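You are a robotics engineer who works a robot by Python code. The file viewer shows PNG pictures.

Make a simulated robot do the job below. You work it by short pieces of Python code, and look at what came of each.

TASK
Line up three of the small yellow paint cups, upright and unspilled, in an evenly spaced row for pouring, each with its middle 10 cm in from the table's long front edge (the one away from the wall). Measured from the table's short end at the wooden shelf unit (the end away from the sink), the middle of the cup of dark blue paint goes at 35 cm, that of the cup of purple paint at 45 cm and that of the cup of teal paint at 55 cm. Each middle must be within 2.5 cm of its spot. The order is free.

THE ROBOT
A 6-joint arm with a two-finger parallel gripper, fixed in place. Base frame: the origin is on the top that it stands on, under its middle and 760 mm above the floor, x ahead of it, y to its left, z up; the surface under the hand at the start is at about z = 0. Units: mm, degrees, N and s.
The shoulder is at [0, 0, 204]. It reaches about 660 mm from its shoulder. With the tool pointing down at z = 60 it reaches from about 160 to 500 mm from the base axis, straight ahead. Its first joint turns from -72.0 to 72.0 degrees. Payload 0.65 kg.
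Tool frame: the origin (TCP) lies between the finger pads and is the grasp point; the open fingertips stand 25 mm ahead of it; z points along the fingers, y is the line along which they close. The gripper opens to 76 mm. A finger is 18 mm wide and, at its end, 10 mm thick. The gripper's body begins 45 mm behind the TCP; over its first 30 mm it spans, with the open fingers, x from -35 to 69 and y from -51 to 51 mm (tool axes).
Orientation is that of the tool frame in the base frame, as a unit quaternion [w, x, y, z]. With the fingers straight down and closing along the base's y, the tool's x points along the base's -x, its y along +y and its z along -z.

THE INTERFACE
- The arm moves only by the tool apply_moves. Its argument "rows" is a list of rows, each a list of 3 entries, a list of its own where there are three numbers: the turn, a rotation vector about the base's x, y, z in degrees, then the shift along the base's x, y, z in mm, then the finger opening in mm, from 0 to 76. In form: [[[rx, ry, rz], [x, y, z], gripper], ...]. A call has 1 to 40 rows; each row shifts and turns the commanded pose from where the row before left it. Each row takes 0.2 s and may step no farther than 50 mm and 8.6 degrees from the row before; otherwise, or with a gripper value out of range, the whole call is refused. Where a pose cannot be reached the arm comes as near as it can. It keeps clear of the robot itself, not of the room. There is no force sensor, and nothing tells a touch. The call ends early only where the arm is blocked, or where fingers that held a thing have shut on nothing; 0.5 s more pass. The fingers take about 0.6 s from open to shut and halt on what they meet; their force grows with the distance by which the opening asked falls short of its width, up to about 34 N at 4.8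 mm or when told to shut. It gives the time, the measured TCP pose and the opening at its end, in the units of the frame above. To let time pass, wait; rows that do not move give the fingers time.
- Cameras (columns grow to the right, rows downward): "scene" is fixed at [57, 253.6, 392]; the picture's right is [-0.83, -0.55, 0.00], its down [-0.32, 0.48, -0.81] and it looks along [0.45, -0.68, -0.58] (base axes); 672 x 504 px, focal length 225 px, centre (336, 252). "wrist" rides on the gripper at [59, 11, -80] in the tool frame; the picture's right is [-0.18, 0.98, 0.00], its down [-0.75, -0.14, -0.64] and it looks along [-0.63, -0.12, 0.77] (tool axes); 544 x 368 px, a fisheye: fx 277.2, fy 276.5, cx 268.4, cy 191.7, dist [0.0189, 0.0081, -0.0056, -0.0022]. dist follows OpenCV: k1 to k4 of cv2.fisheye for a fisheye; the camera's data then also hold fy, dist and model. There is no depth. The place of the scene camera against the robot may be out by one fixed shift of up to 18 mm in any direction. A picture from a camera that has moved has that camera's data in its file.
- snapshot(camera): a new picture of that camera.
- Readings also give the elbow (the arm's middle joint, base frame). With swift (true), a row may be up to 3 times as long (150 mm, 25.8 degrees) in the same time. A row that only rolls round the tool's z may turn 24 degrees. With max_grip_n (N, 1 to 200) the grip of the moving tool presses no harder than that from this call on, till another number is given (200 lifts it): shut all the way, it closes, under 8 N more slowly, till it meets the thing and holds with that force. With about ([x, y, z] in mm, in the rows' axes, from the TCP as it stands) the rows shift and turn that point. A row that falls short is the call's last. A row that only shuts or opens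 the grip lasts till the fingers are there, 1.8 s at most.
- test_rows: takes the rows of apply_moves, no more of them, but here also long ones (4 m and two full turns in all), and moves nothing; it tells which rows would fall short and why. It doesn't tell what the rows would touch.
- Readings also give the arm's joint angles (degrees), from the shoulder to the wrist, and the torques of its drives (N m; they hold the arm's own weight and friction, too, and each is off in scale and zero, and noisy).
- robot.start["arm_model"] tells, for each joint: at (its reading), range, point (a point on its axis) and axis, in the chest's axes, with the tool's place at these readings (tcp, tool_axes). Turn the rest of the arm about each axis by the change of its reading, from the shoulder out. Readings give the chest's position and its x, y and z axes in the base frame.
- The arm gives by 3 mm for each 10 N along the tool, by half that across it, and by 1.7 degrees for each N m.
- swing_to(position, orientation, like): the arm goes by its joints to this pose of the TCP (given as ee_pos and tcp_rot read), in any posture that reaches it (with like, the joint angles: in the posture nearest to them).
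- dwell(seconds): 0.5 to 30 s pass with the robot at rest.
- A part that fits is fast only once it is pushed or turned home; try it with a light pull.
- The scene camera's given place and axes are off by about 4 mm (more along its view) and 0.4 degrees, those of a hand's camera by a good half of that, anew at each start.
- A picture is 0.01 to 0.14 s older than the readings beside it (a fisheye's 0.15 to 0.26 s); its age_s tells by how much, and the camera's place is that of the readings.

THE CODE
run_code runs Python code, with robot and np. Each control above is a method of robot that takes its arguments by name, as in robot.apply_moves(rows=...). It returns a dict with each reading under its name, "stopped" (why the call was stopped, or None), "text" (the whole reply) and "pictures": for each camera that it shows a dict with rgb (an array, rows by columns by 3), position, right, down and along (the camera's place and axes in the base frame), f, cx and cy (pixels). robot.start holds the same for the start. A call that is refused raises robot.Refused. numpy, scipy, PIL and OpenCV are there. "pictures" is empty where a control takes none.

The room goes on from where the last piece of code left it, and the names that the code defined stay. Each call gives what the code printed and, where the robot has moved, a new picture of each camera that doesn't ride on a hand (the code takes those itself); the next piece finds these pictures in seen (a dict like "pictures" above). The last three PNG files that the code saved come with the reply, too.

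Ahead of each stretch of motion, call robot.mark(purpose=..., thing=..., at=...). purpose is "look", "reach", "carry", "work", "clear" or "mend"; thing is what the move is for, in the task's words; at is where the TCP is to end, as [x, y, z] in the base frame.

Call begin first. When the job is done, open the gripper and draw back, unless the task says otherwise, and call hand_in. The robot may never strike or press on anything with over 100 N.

Request:
begin()

```text
The code runs in /workdir/runs/start0.
time_s: 0.0
ee_pos: [247.7, -31.4, 333.2]
tcp_rot: [0.001, 0.0, 1.0, 0.001]
width: 75.7
joint angles: [7.1, -7.3, 0.0, 60.9, 0.1, 89.9, -7.2]
joint torques: [0.14, -2.97, 0.04, -3.73, -0.03, 0.01, -0.01]
elbow: [-26.6, 1.3, 404.3]
chest position: [-0.7, 0.0, 203.4]
chest axes: [[1.0, 0.0, 0.0], [0.0, 1.0, 0.0], [0.0, 0.0, 1.0]]
at 0 s; pictures: scene
```

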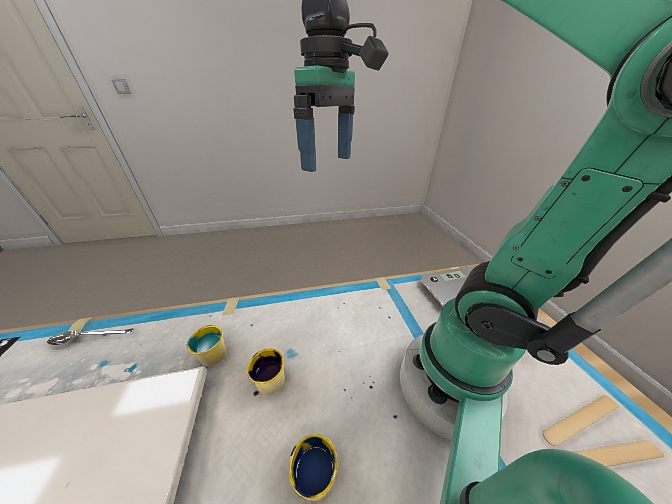

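```python
from PIL import Image
import cv2
print(robot.start.keys())
print(robot.start['arm_model'])
s=robot.snapshot(camera='scene'); w=robot.snapshot(camera='wrist')
S0=s['pictures']['scene']; W0=w['pictures']['wrist']
for p in (S0,W0): print({k:v for k,v in p.items() if k!='rgb'})
Image.fromarray(S0['rgb']).resize((1344,1008),Image.LANCZOS).save('s0.png')
Image.fromarray(W0['rgb']).resize((1632,1104),Image.LANCZOS).save('w0.png')
```

```text
dict_keys(['stopped', 'text', 'time_s', 'ee_pos', 'tcp_rot', 'width', 'joint angles', 'joint torques', 'elbow', 'chest position', 'chest axes', 'pictures', 'arm_model'])
{'at': [7.11, -7.26, 0.0, 60.92, 0.06, 89.91, -7.16], 'range': [[-69.0, 69.0], [-52.0, 84.0], [0.0, 0.0], [28.0, 167.0], [-164.0, 164.0], [-115.0, 115.0], [-172.0, 172.0]], 'point': [[0.0, 0.0, -104.0], [0.0, 0.0, 0.0], [-7.5, 0.9, 59.5], [-25.1, 3.1, 198.4], [148.4, -18.5, 295.6], [247.6, -30.9, 295.6], [247.7, -30.8, 236.6]], 'axis': [[0.0, 0.0, -1.0], [0.0, 0.0, 0.0], [0.0, 0.0, 0.0], [0.0, 0.0, 0.0], [0.9923, -0.1238, 0.0], [0.1238, 0.9923, 0.001], [0.0017, 0.0008, -1.0]], 'slides': [False, False, False, False, False, False, False], 'tcp': [247.9, -30.8, 129.6], 'tool_axes': [[-1.0, -0.0007, -0.0017], [-0.0008, 1.0, 0.0008], [0.0017, 0.0008, -1.0]]}
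{'position': array([ 57. , 253.6, 392. ]), 'right': array([-0.835 , -0.5503,  0.    ]), 'down': array([-0.3189,  0.4839, -0.8149]), 'along': array([ 0.4484, -0.6804, -0.5796]), 'f': 225.2, 'cx': 336.0, 'cy': 252.0, 'age_s': 0.123}
{'position': array([189.5, -19.6, 414. ]), 'right': array([0.1827, 0.9831, 0.0017]), 'down': array([ 0.7514, -0.1407,  0.6447]), 'along': array([ 0.6341, -0.1165, -0.7644]), 'f': 277.2, 'cx': 268.4, 'cy': 191.7, 'fy': 276.5, 'dist': array([ 0.0189,  0.0081, -0.0056, -0.0022]), 'model': 'fisheye', 'age_s': 0.198}
at 0 s; pictures: s0.png, w0.png
```

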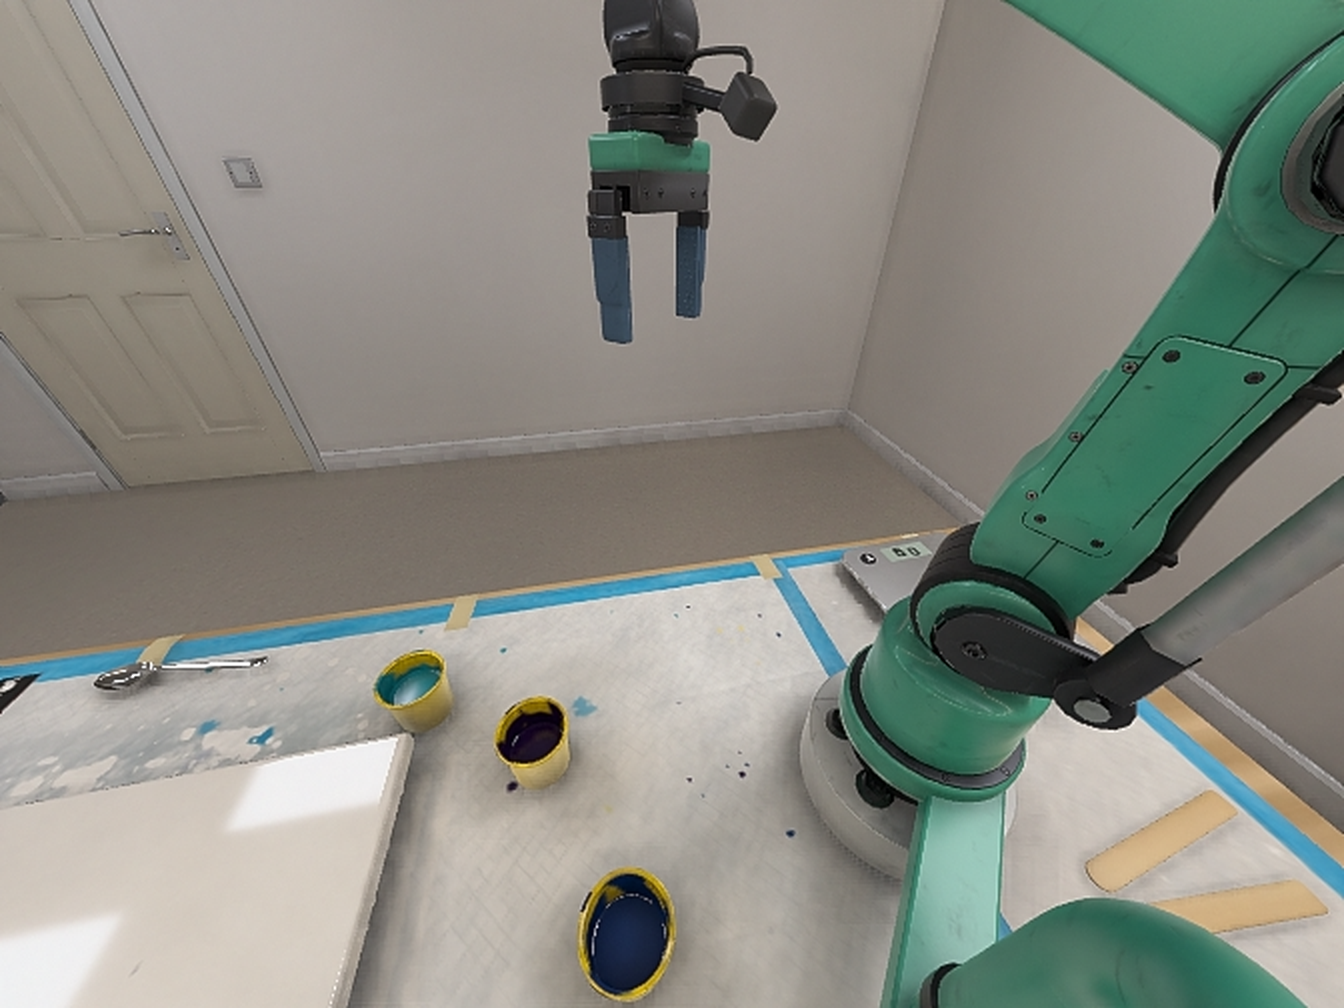

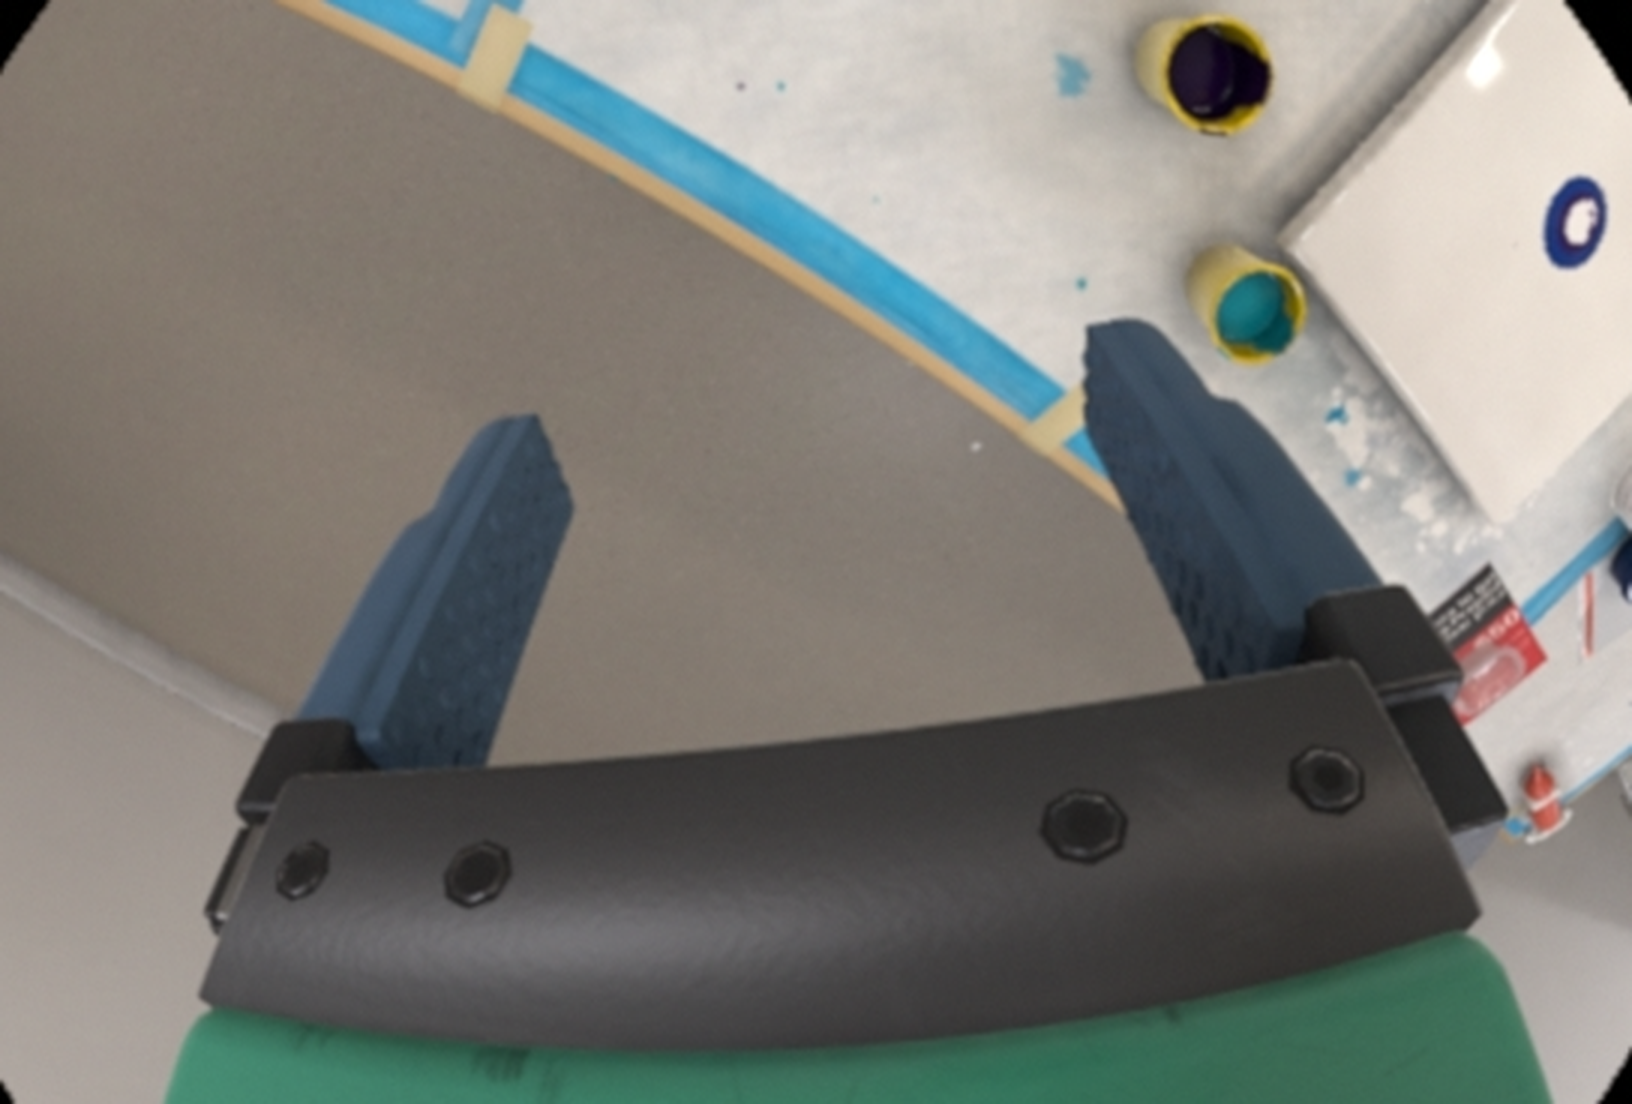

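```python
def axes(p): return np.array([p['right'],p['down'],p['along']])
def proj(p,P):
    P=np.asarray(P,float); c=(P-p['position'])@axes(p).T
    if p.get('model')=='fisheye':
        r=np.hypot(c[...,0],c[...,1]); th=np.arctan2(r,c[...,2]); k=p['dist']
        td=th*(1+k[0]*th**2+k[1]*th**4+k[2]*th**6+k[3]*th**8)
        td=np.where(th>1.4,10,td)
        return np.stack([p['cx']+p['f']*td*c[...,0]/r,p['cy']+p['fy']*td*c[...,1]/r],-1)
    z=np.where(c[...,2]>1,c[...,2],1e-3)
    return np.stack([p['cx']+p['f']*c[...,0]/z,p['cy']+p['f']*c[...,1]/z],-1)
def ray(p,uv):
    uv=np.asarray(uv,float)
    x=(uv[...,0]-p['cx'])/p['f']; y=(uv[...,1]-p['cy'])/p.get('fy',p['f'])
    if p.get('model')=='fisheye':
        td=np.hypot(x,y); th=td.copy(); k=p['dist']
        for i in range(20): th=td/(1+k[0]*th**2+k[1]*th**4+k[2]*th**6+k[3]*th**8)
        d=np.stack([np.sin(th)*x/td,np.sin(th)*y/td,np.cos(th)],-1)
    else: d=np.stack([x,y,np.ones_like(x)],-1)
    d=d@axes(p); return d/np.linalg.norm(d,axis=-1,keepdims=True)
def hit(p,uv,z=0):
    d=ray(p,uv); return p['position']+d*((z-p['position'][2])/d[...,2:3])
def ortho(p,z=0,xr=(-400,700),yr=(-450,550),s=1.2):
    xs=np.arange(xr[0],xr[1],1/s); ys=np.arange(yr[1],yr[0],-1/s)
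    X,Y=np.meshgrid(xs,ys); uv=proj(p,np.stack([X,Y,X*0+z],-1)).astype(np.float32)
    im=cv2.remap(p['rgb'],uv[...,0],uv[...,1],cv2.INTER_CUBIC)
    for x in range(int(np.ceil(xr[0]/100))*100,xr[1],100):
        for y in range(int(np.ceil(yr[0]/100))*100,yr[1],100):
            c=(int((x-xr[0])*s),int((yr[1]-y)*s)); cv2.drawMarker(im,c,(255,0,0),cv2.MARKER_CROSS,8)
            cv2.putText(im,f'{x},{y}',(c[0]+3,c[1]-3),0,0.35,(255,0,0))
    return im
Image.fromarray(ortho(S0)).save('o1.png');Image.fromarray(ortho(W0,xr=(-100,1500),yr=(-400,1300),s=0.7)).save('o2.png')
def crop(p,x0,y0,x1,y1,k,name):
    Image.fromarray(p['rgb'] if isinstance(p,dict) else p).crop((x0,y0,x1,y1)).resize(((x1-x0)*k,(y1-y0)*k),Image.BICUBIC).save(name)
crop(S0,170,310,370,504,6,'c.png')
```

```text
at 0 s; pictures: o1.png, o2.png, c.png
```

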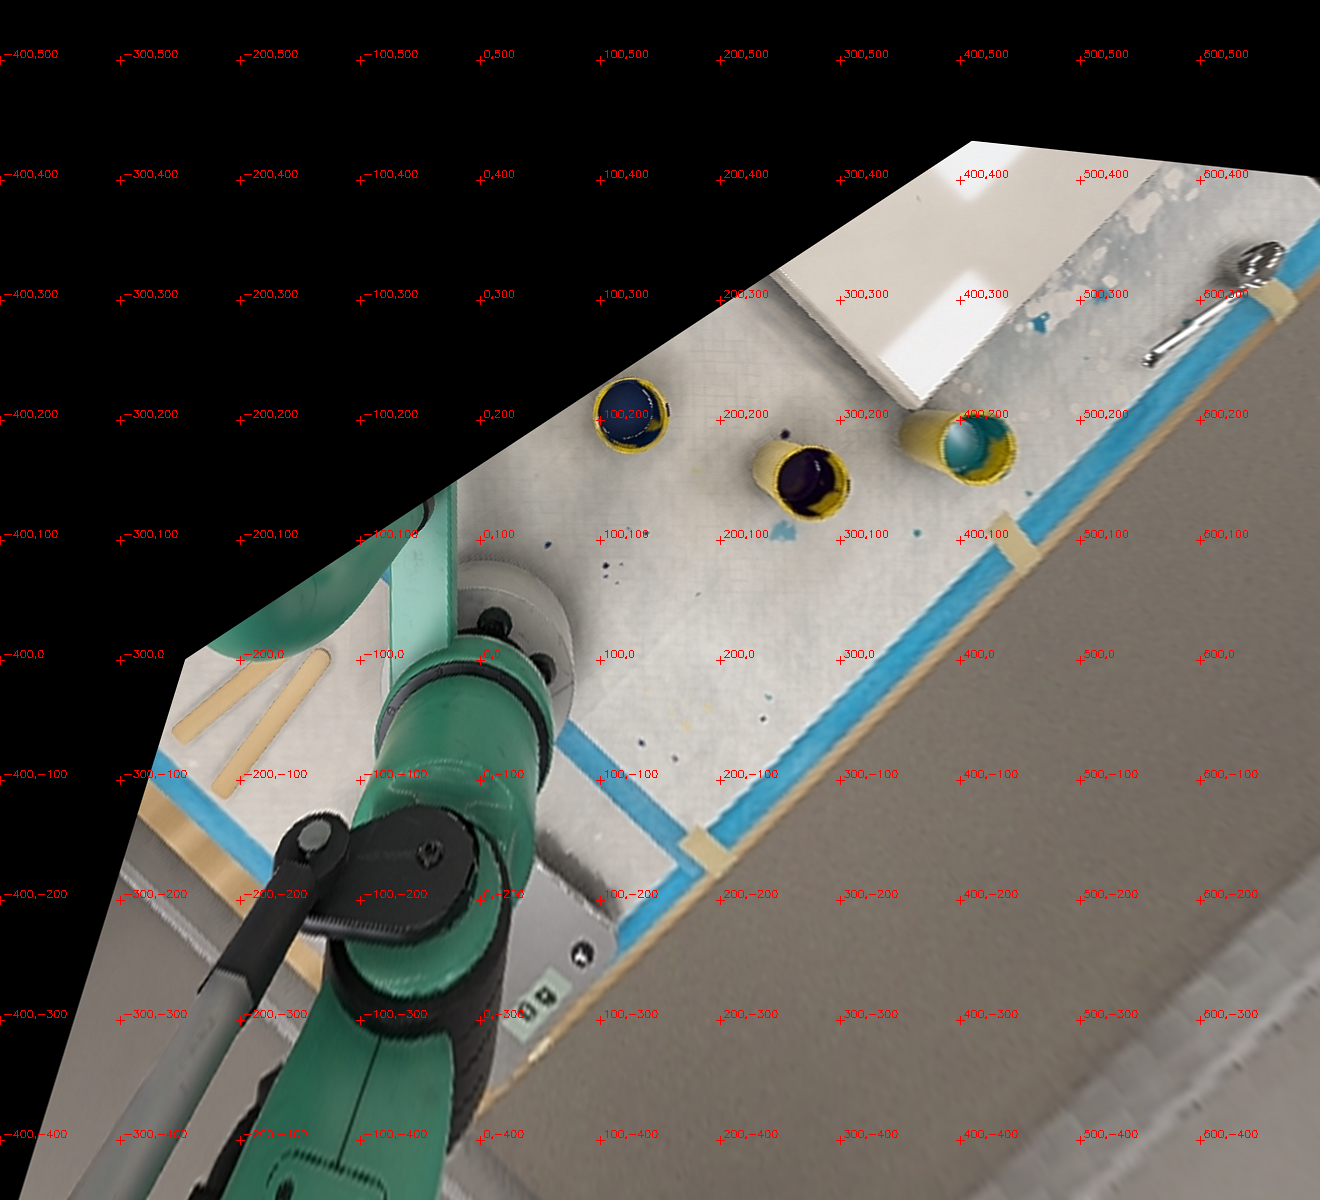

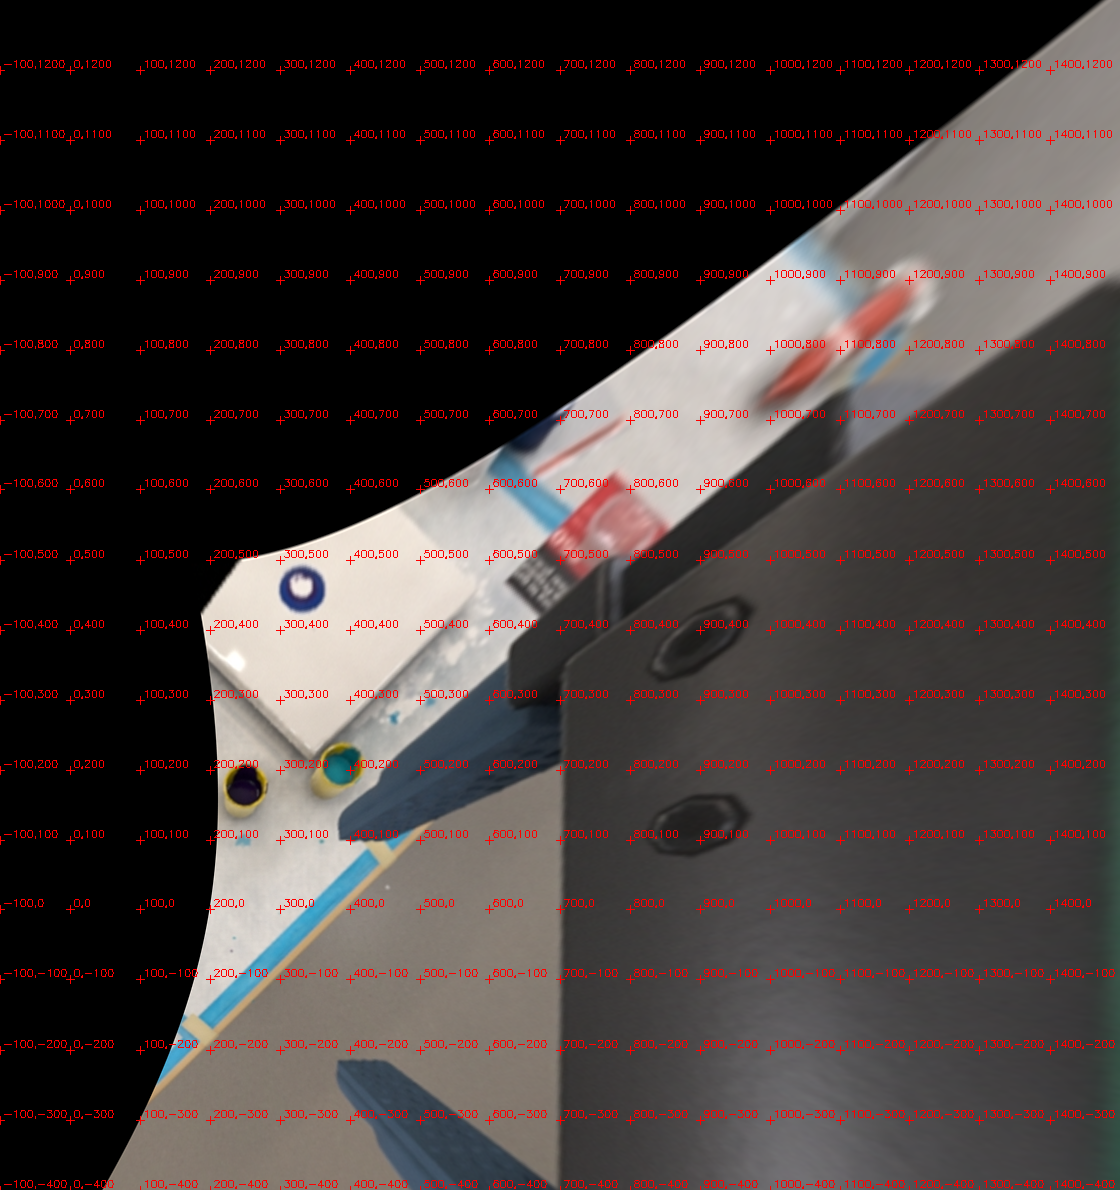

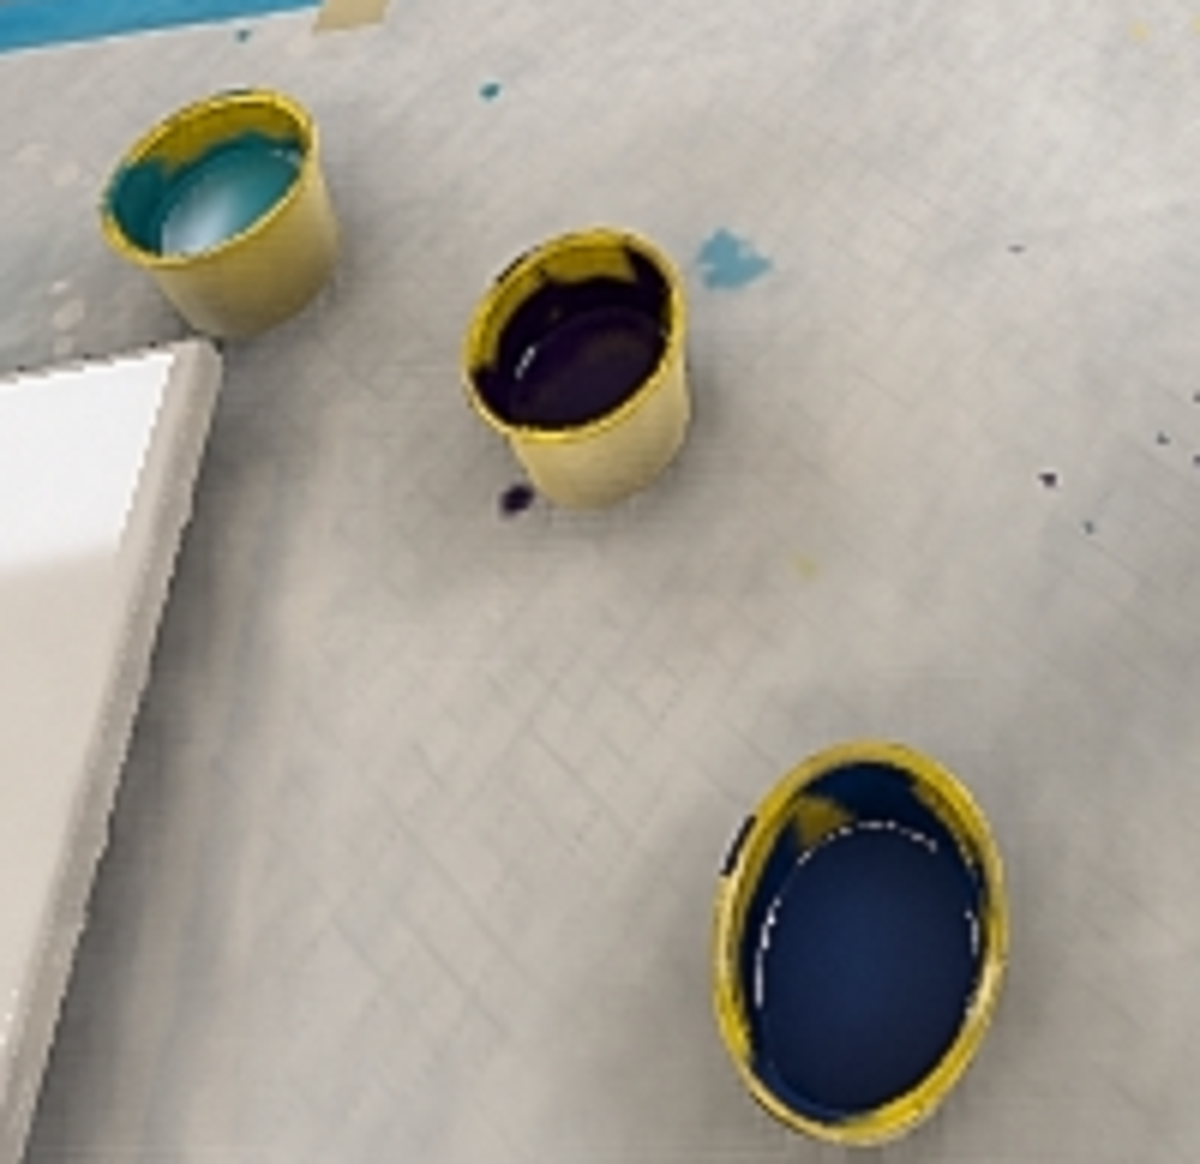

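```python
Image.fromarray(ortho(S0,xr=(100,500),yr=(-200,320),s=2.4)).save('o1.png')
Image.fromarray(ortho(W0,xr=(100,500),yr=(-200,320),s=2.4)).save('o2.png')
crop(S0,500,270,672,480,6,'c.png')
```

```text
at 0 s; pictures: o1.png, o2.png, c.png
```

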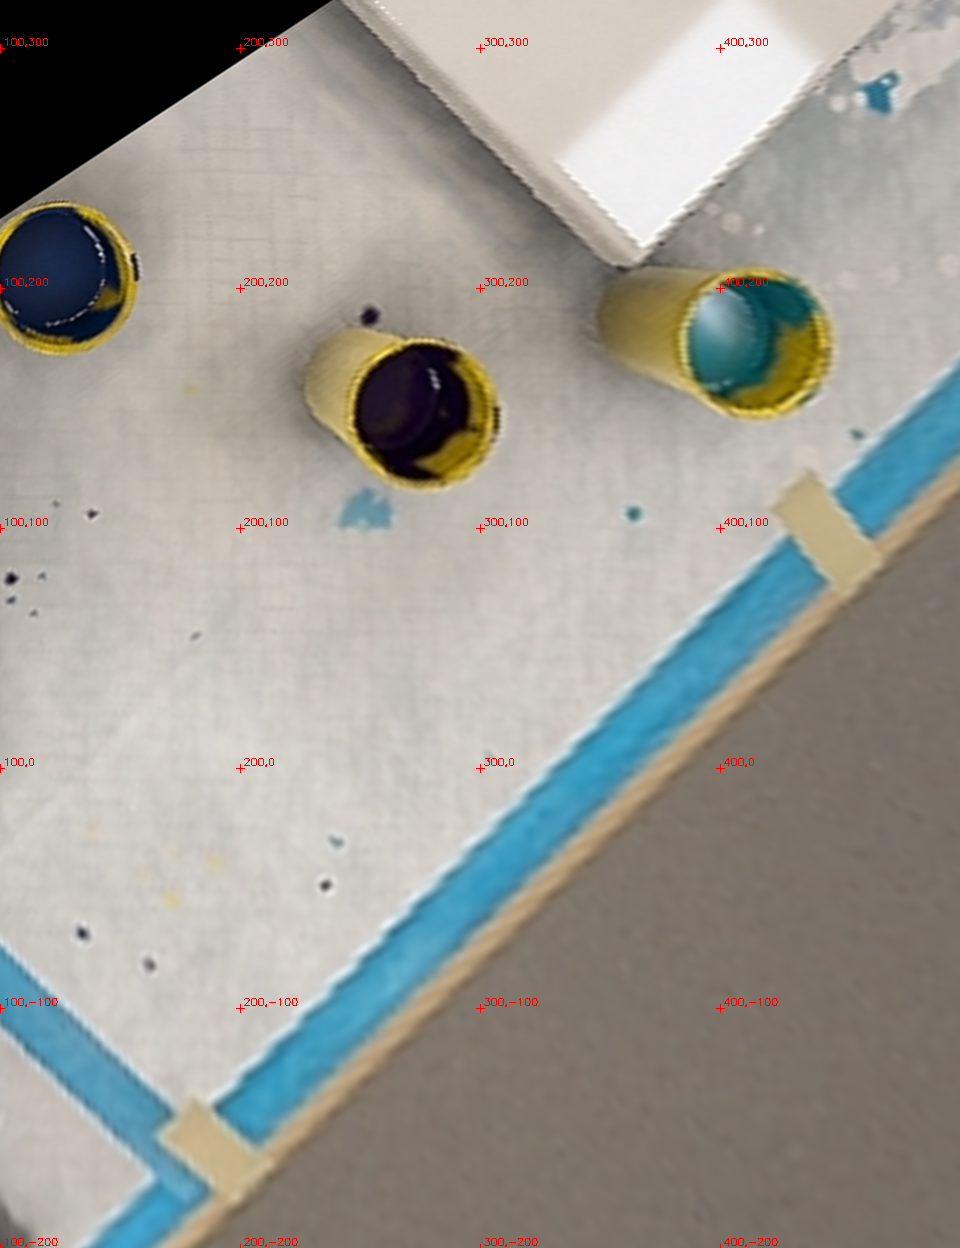

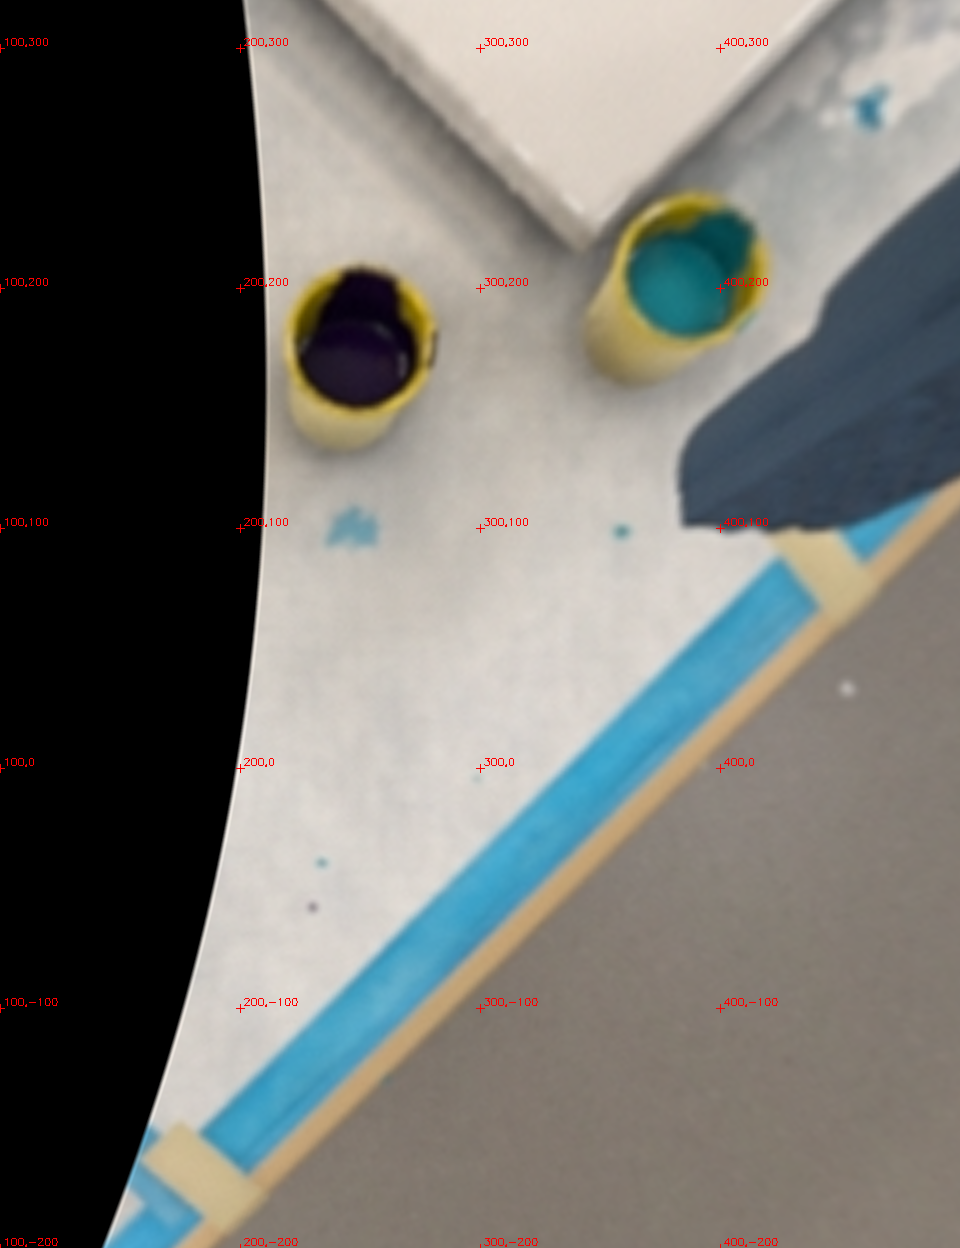

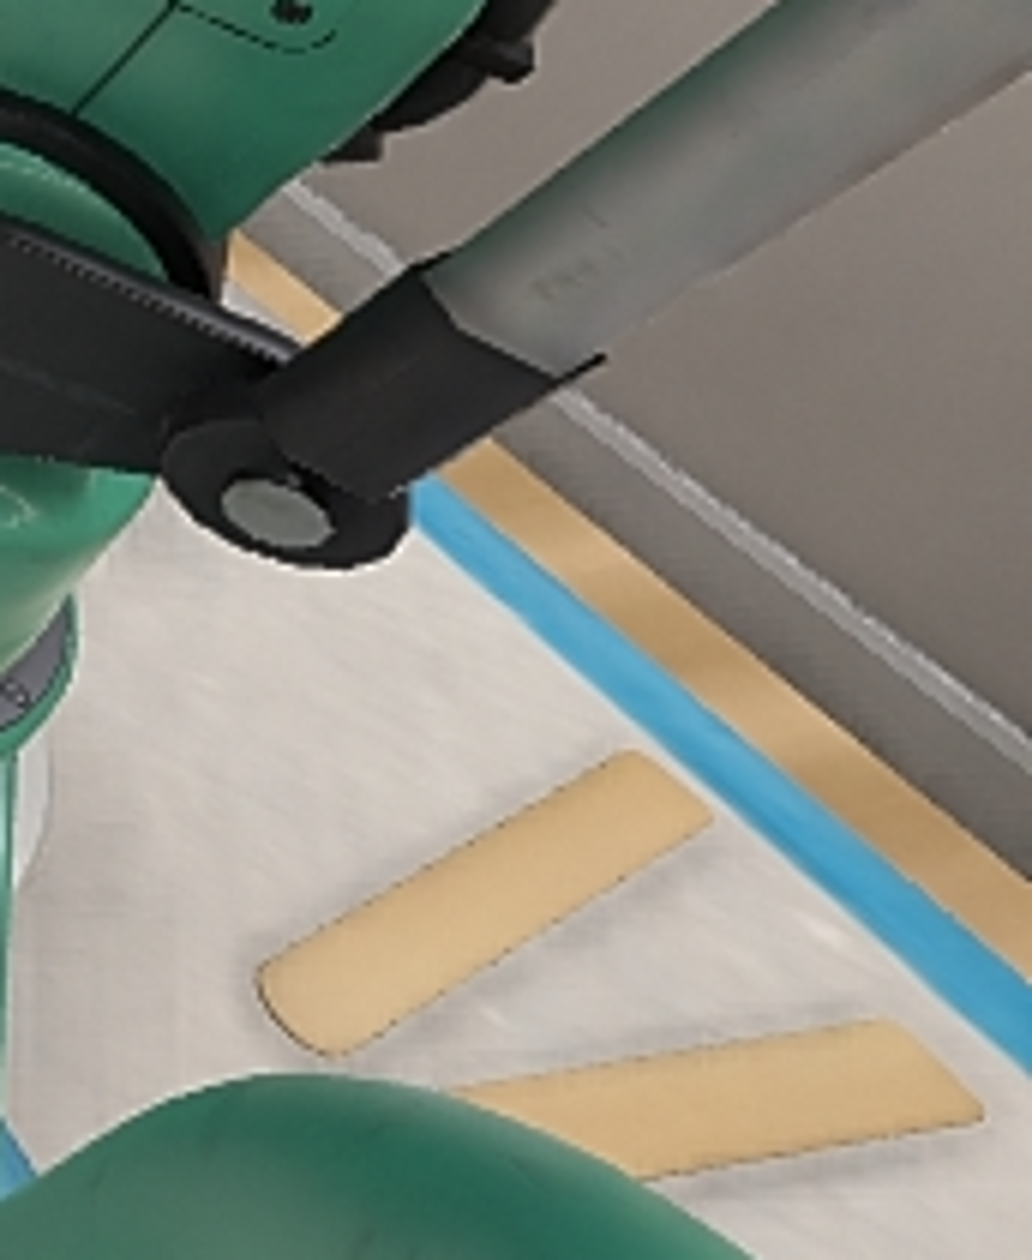

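```python
from scipy.optimize import least_squares
from scipy.spatial.transform import Rotation as R
def o2w(px,x0=100,y1=320,s=2.4): px=np.array(px,float); return np.c_[x0+px[:,0]/s,y1-px[:,1]/s,np.zeros(len(px))]
A=o2w([(633,513),(336,842),(325,885),(366,512),(879,95),(196,1096),(157,1137)])
B=o2w([(622,531),(322,862),(313,907),(352,529),(870,108),(181,1121),(140,1160)])
uvS=proj(S0,A); uvW=proj(W0,B)
tips=np.array([[247.7,-31.4+43,308.2],[247.7,-31.4-43,308.2]])
print(proj(S0,tips))
def adj(p,x):
    q=dict(p); M=R.from_rotvec(np.radians(x[3:6])); q['position']=p['position']+x[:3]
    for k in('right','down','along'): q[k]=M.apply(p[k])
    return q
def res(x):
    q=adj(S0,x); return np.r_[((proj(q,B)-uvS)/0.7).ravel(),x[:3]/10,x[3:]/0.3]
r=least_squares(res,np.zeros(6)); print(r.x,r.fun.round(1)); xS=r.x
S=adj(S0,xS); print(proj(S,tips))
crop(S0,280,90,370,180,12,'c.png')
crop(W0,370,0,450,130,9,'c2.png')
Image.fromarray(ortho(S,xr=(-350,150),yr=(-420,120),s=2.2)).save('o1.png')
```

```text
[[316.35349911 169.35697316]
 [349.40408501 156.66009102]]
[-7.3269686  -5.13399496  3.91537061 -0.06024642  0.03002836 -0.02715704] [ 0.2 -0.1 -0.1  0.1 -0.3 -0.3  0.1  0.1 -0.1  0.1  0.1 -0.2  0.2  0.3
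 -0.7 -0.5  0.4 -0.2  0.1 -0.1]
[[309.61942685 172.54848687]
 [343.55150087 159.46198998]]
at 0 s; pictures: c.png, c2.png, o1.png
```

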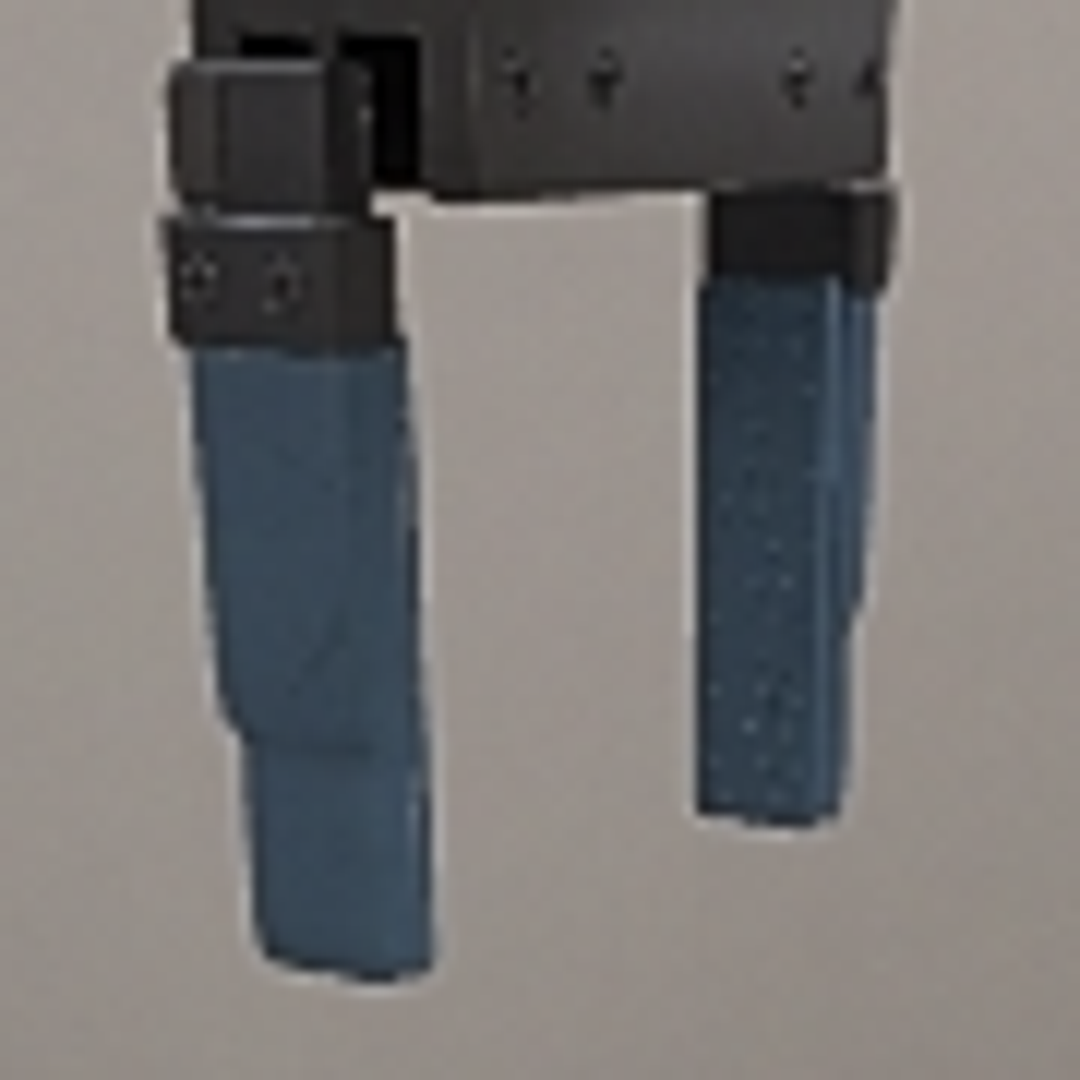

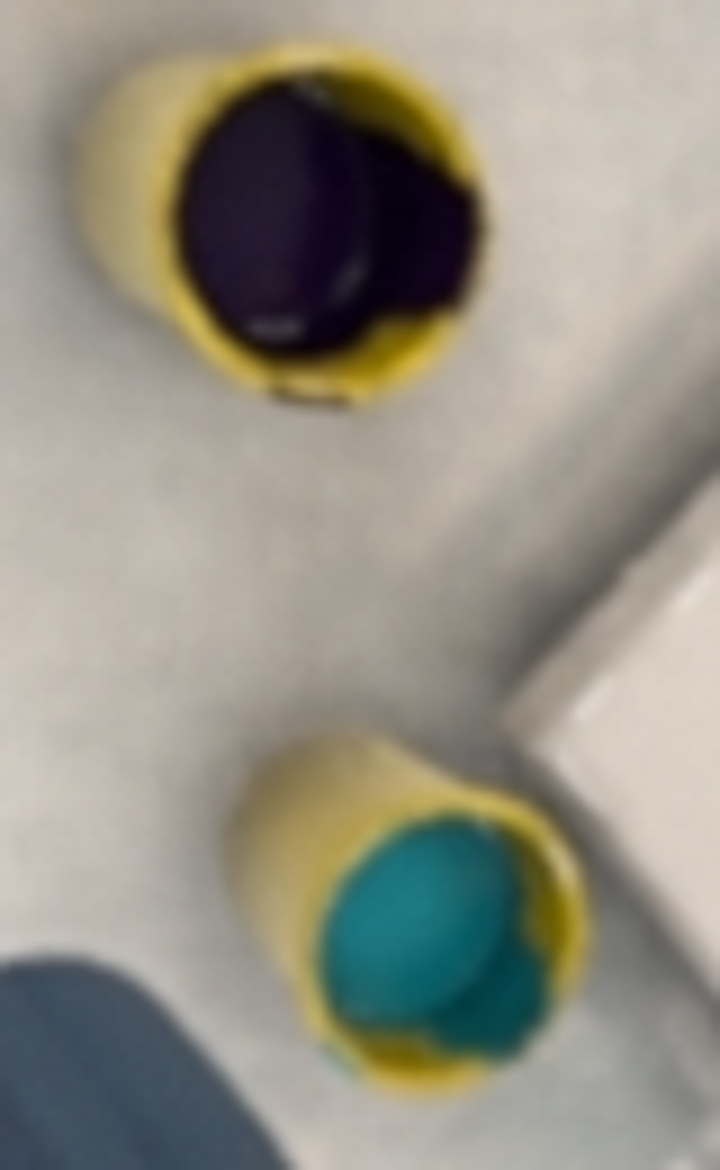

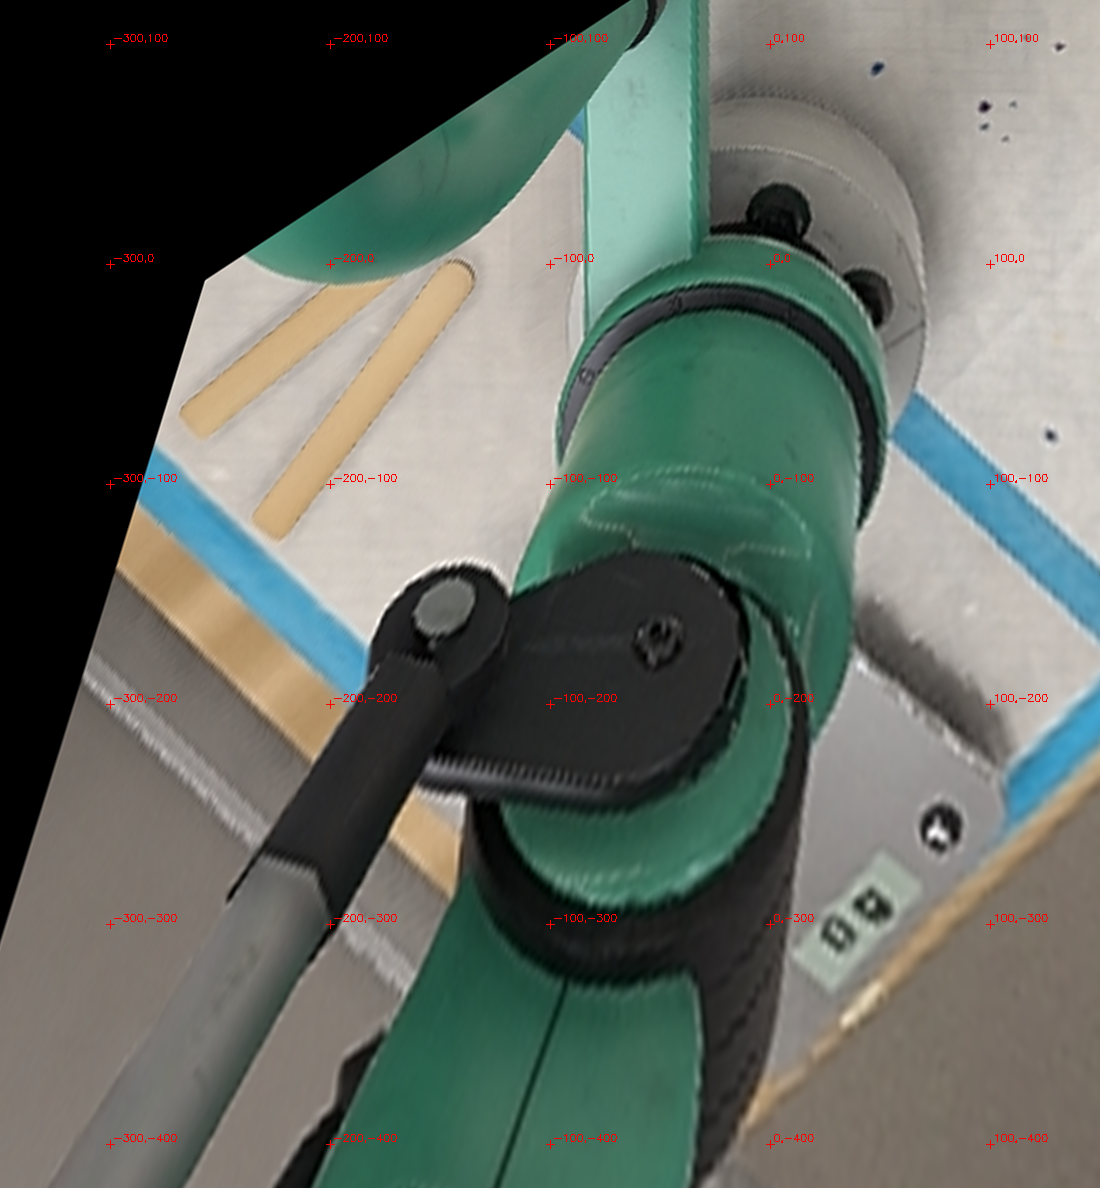

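```python
def c2p(pts,x0,y0,k): return (np.array(pts,float)+0.5)/k-0.5+[x0,y0]
rimS={'teal':c2p([(100,212),(125,155),(185,108),(250,88),(300,103),(319,145),(295,200),(240,245),(170,269),(120,252)],170,310,6),
'purple':c2p([(464,360),(490,292),(540,245),(605,226),(665,250),(688,305),(670,370),(615,422),(550,444),(490,420)],170,310,6),
'blue':c2p([(714,950),(735,850),(790,772),(870,739),(950,775),(998,860),(1005,950),(975,1050),(920,1122),(850,1147),(775,1115),(728,1040)],170,310,6)}
rimW={'purple':c2p([(158,220),(195,105),(310,42),(430,90),(490,220),(455,345),(335,407),(210,355)],370,0,9),
'teal':c2p([(300,970),(345,850),(460,785),(555,820),(593,920),(545,1040),(425,1098),(335,1058)],370,0,9)}
baseS={'teal':c2p([(338,250),(315,290),(275,325),(235,340)],170,310,6),'purple':c2p([(690,420),(665,465),(625,497),(580,507),(540,492)],170,310,6)}
baseW={'purple':c2p([(76,185),(95,110),(150,60),(95,262)],370,0,9),'teal':c2p([(230,860),(255,785),(330,735),(245,915)],370,0,9)}
def res(x):
    c={'teal':x[0:2],'purple':x[2:4],'blue':x[4:6]}; h,r,rb=x[6:9]; o=[]
    for cam,D,z,rr in((S,rimS,h,r),(W0,rimW,h,r),(S,baseS,0,rb),(W0,baseW,0,rb)):
        for k,v in D.items(): o+=list(np.linalg.norm(hit(cam,v,z)[:,:2]-c[k],axis=1)-rr)
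    return np.array(o)
r=least_squares(res,[360,180,240,150,110,200,50,26,20]); print(r.x.round(1),r.fun.std())
# canvas corner
def tri(obs):
    M=np.zeros((3,3));b=np.zeros(3)
    for p,uv in obs:
        d=ray(p,uv);P=np.eye(3)-np.outer(d,d);M+=P;b+=P@p['position']
    return np.linalg.solve(M,b)
print('canvas top corner',tri([(S,c2p((195,342),170,310,6)),(W0,c2p((545,750),370,0,9))]))
print('canvas bot corner',tri([(S,c2p((222,352),170,310,6)),(W0,c2p((500,722),370,0,9))]))
U=np.array([1,1])/2**.5;V=np.array([-1,1])/2**.5
def samp(p,xy):
    uv=proj(p,np.c_[xy,np.zeros(len(xy))]).astype(np.float32)
    return cv2.remap(p['rgb'],uv[None,:,0],uv[None,:,1],cv2.INTER_LINEAR)[0].astype(float)
for nm,p in(('S',S),('W',W0)):
  for u in (70,130,200,270,330):
    vs=np.arange(-285,-264,.25); c=np.mean([samp(p,(u+du)*U+vs[:,None]*V)[:,0] for du in range(-10,11)],0)
    g=np.convolve(np.gradient(c),np.ones(7),'same'); print(nm,u,vs[g.argmax()])
for v in (-95,-80,0,40,80):
    us=np.arange(-320,-295,.25); c=np.mean([samp(S,(v+dv)*V+us[:,None]*U)[:,0] for dv in range(-5,6)],0)
    g=np.convolve(np.gradient(c),np.ones(7),'same'); print('end',v,us[g.argmax()])
```

```text
[364.6 180.8 242.4 154.2 109.6 204.4  49.8  28.3  21.5] 0.6796429846843643
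canvas top corner [337.56717494 208.44558381  29.46296316]
canvas bot corner [335.94417029 204.69053821  19.6107776 ]
S 70 -271.25
S 130 -271.75
S 200 -272.0
S 270 -272.5
S 330 -272.5
W 70 -274.5
W 130 -274.5
W 200 -275.0
W 270 -275.0
W 330 -275.25
end -95 -306.25
end -80 -306.5
end 0 -307.25
end 40 -307.25
end 80 -307.75
at 0 s; pictures: none, as the robot has not moved
```

```python
cup={'teal':r.x[0:2].copy(),'purple':r.x[2:4].copy(),'blue':r.x[4:6].copy()}
u0,v0=-307.0,-273.5
goal={k:(u0+d)*U+(v0+100)*V for k,d in(('blue',350),('purple',450),('teal',550))}
print(goal)
from scipy.interpolate import BSpline
st={'p':np.array(robot.start['ee_pos'],float),'yaw':0.0,'g':76}
def plan(pts,yaw=None,g=None,speed=150,nmin=4):
    P=np.array([st['p']]+[list(q) for q in pts],float); k=min(len(P)-1,2)
    kn=np.r_[[0]*k,np.linspace(0,1,len(P)-k+1),[1]*k]; C=BSpline(kn,P,k)(np.linspace(0,1,600))
    L=np.r_[0,np.cumsum(np.linalg.norm(np.diff(C,axis=0),axis=1))]
    yaw=st['yaw'] if yaw is None else yaw; g=st['g'] if g is None else g
    n=int(max(nmin,np.ceil(L[-1]/speed/0.2),np.ceil(abs(yaw-st['yaw'])/5.3)))
    s=(1-np.cos(np.linspace(0,np.pi,n+1)))/2
    Q=np.stack([np.interp(s*L[-1],L,C[:,i]) for i in range(3)],1)
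    rows=[[[0,0,float((s[i+1]-s[i])*(yaw-st['yaw']))],(Q[i+1]-Q[i]).tolist(),g] for i in range(n)]
    return rows,dict(p=P[-1],yaw=yaw,g=g)
def show(o): print({k:o[k] for k in('stopped','time_s','ee_pos','tcp_rot','width','joint angles','joint torques')})
def go(pts,**kw):
    rows,new=plan(pts,**kw); o=robot.apply_moves(rows=rows); st.update(new); show(o); return o
b=cup['blue']
pts=[(225,70,150),(150,180,112),(*b,105)]
rows,_=plan(pts,yaw=45)
t=robot.test_rows(rows=rows+[[[0,0,0],[0,0,-65],76],[[0,0,0],[0,0,40],76],[[0,0,0],[175-b[0],90-b[1],0],76],[[0,0,0],[10,-100,0],76],[[0,0,0],[goal['blue'][0]-185,goal['blue'][1]+10,0],76],[[0,0,0],[0,0,-40],76],[[0,0,0],[0,0,65],76]]); print(t['text'])
```

```text
{'blue': array([153.08861813, -92.27743494]), 'purple': array([223.79929625, -21.56675683]), 'teal': array([294.50997436,  49.14392129])}
every row is in reach
at 0 s; pictures: scene
```

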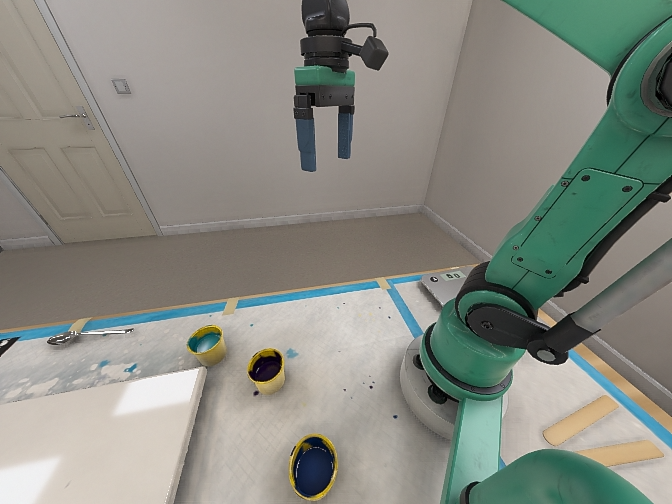

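```python
robot.mark(purpose='reach',thing='cup of dark blue paint',at=[float(b[0]),float(b[1]),40])
o=go(pts,yaw=45,speed=170)
def ring(c,z,r): a=np.linspace(0,2*np.pi,40); return np.c_[c[0]+r*np.cos(a),c[1]+r*np.sin(a),a*0+z]
def view(p,name,rings=(),k=2):
    im=np.array(Image.fromarray(p['rgb']).resize((p['rgb'].shape[1]*k,p['rgb'].shape[0]*k),Image.BICUBIC))
    for g in rings:
        for q in proj(p,ring(*g)):
            if abs(q).max()<5000: cv2.circle(im,tuple(np.round((q+.5)*k-.5).astype(int).tolist()),1,(255,0,0),-1)
    Image.fromarray(im).save(name)
def wr(): return robot.snapshot(camera='wrist')['pictures']['wrist']
W1=wr(); view(W1,'w.png',[(c,50,28.3) for c in cup.values()],3)
```

```text
{'stopped': None, 'time_s': 2.8, 'ee_pos': [109.1, 204.4, 105.6], 'tcp_rot': [0.001, -0.382, 0.924, -0.002], 'width': 75.7, 'joint angles': [-62.1, -5.1, 0.0, 131.3, -0.2, 90.0, 17.2], 'joint torques': [0.51, -2.93, 0.1, -3.51, 0.09, -0.06, 0.01]}
at 3 s; pictures: scene, w.png
```

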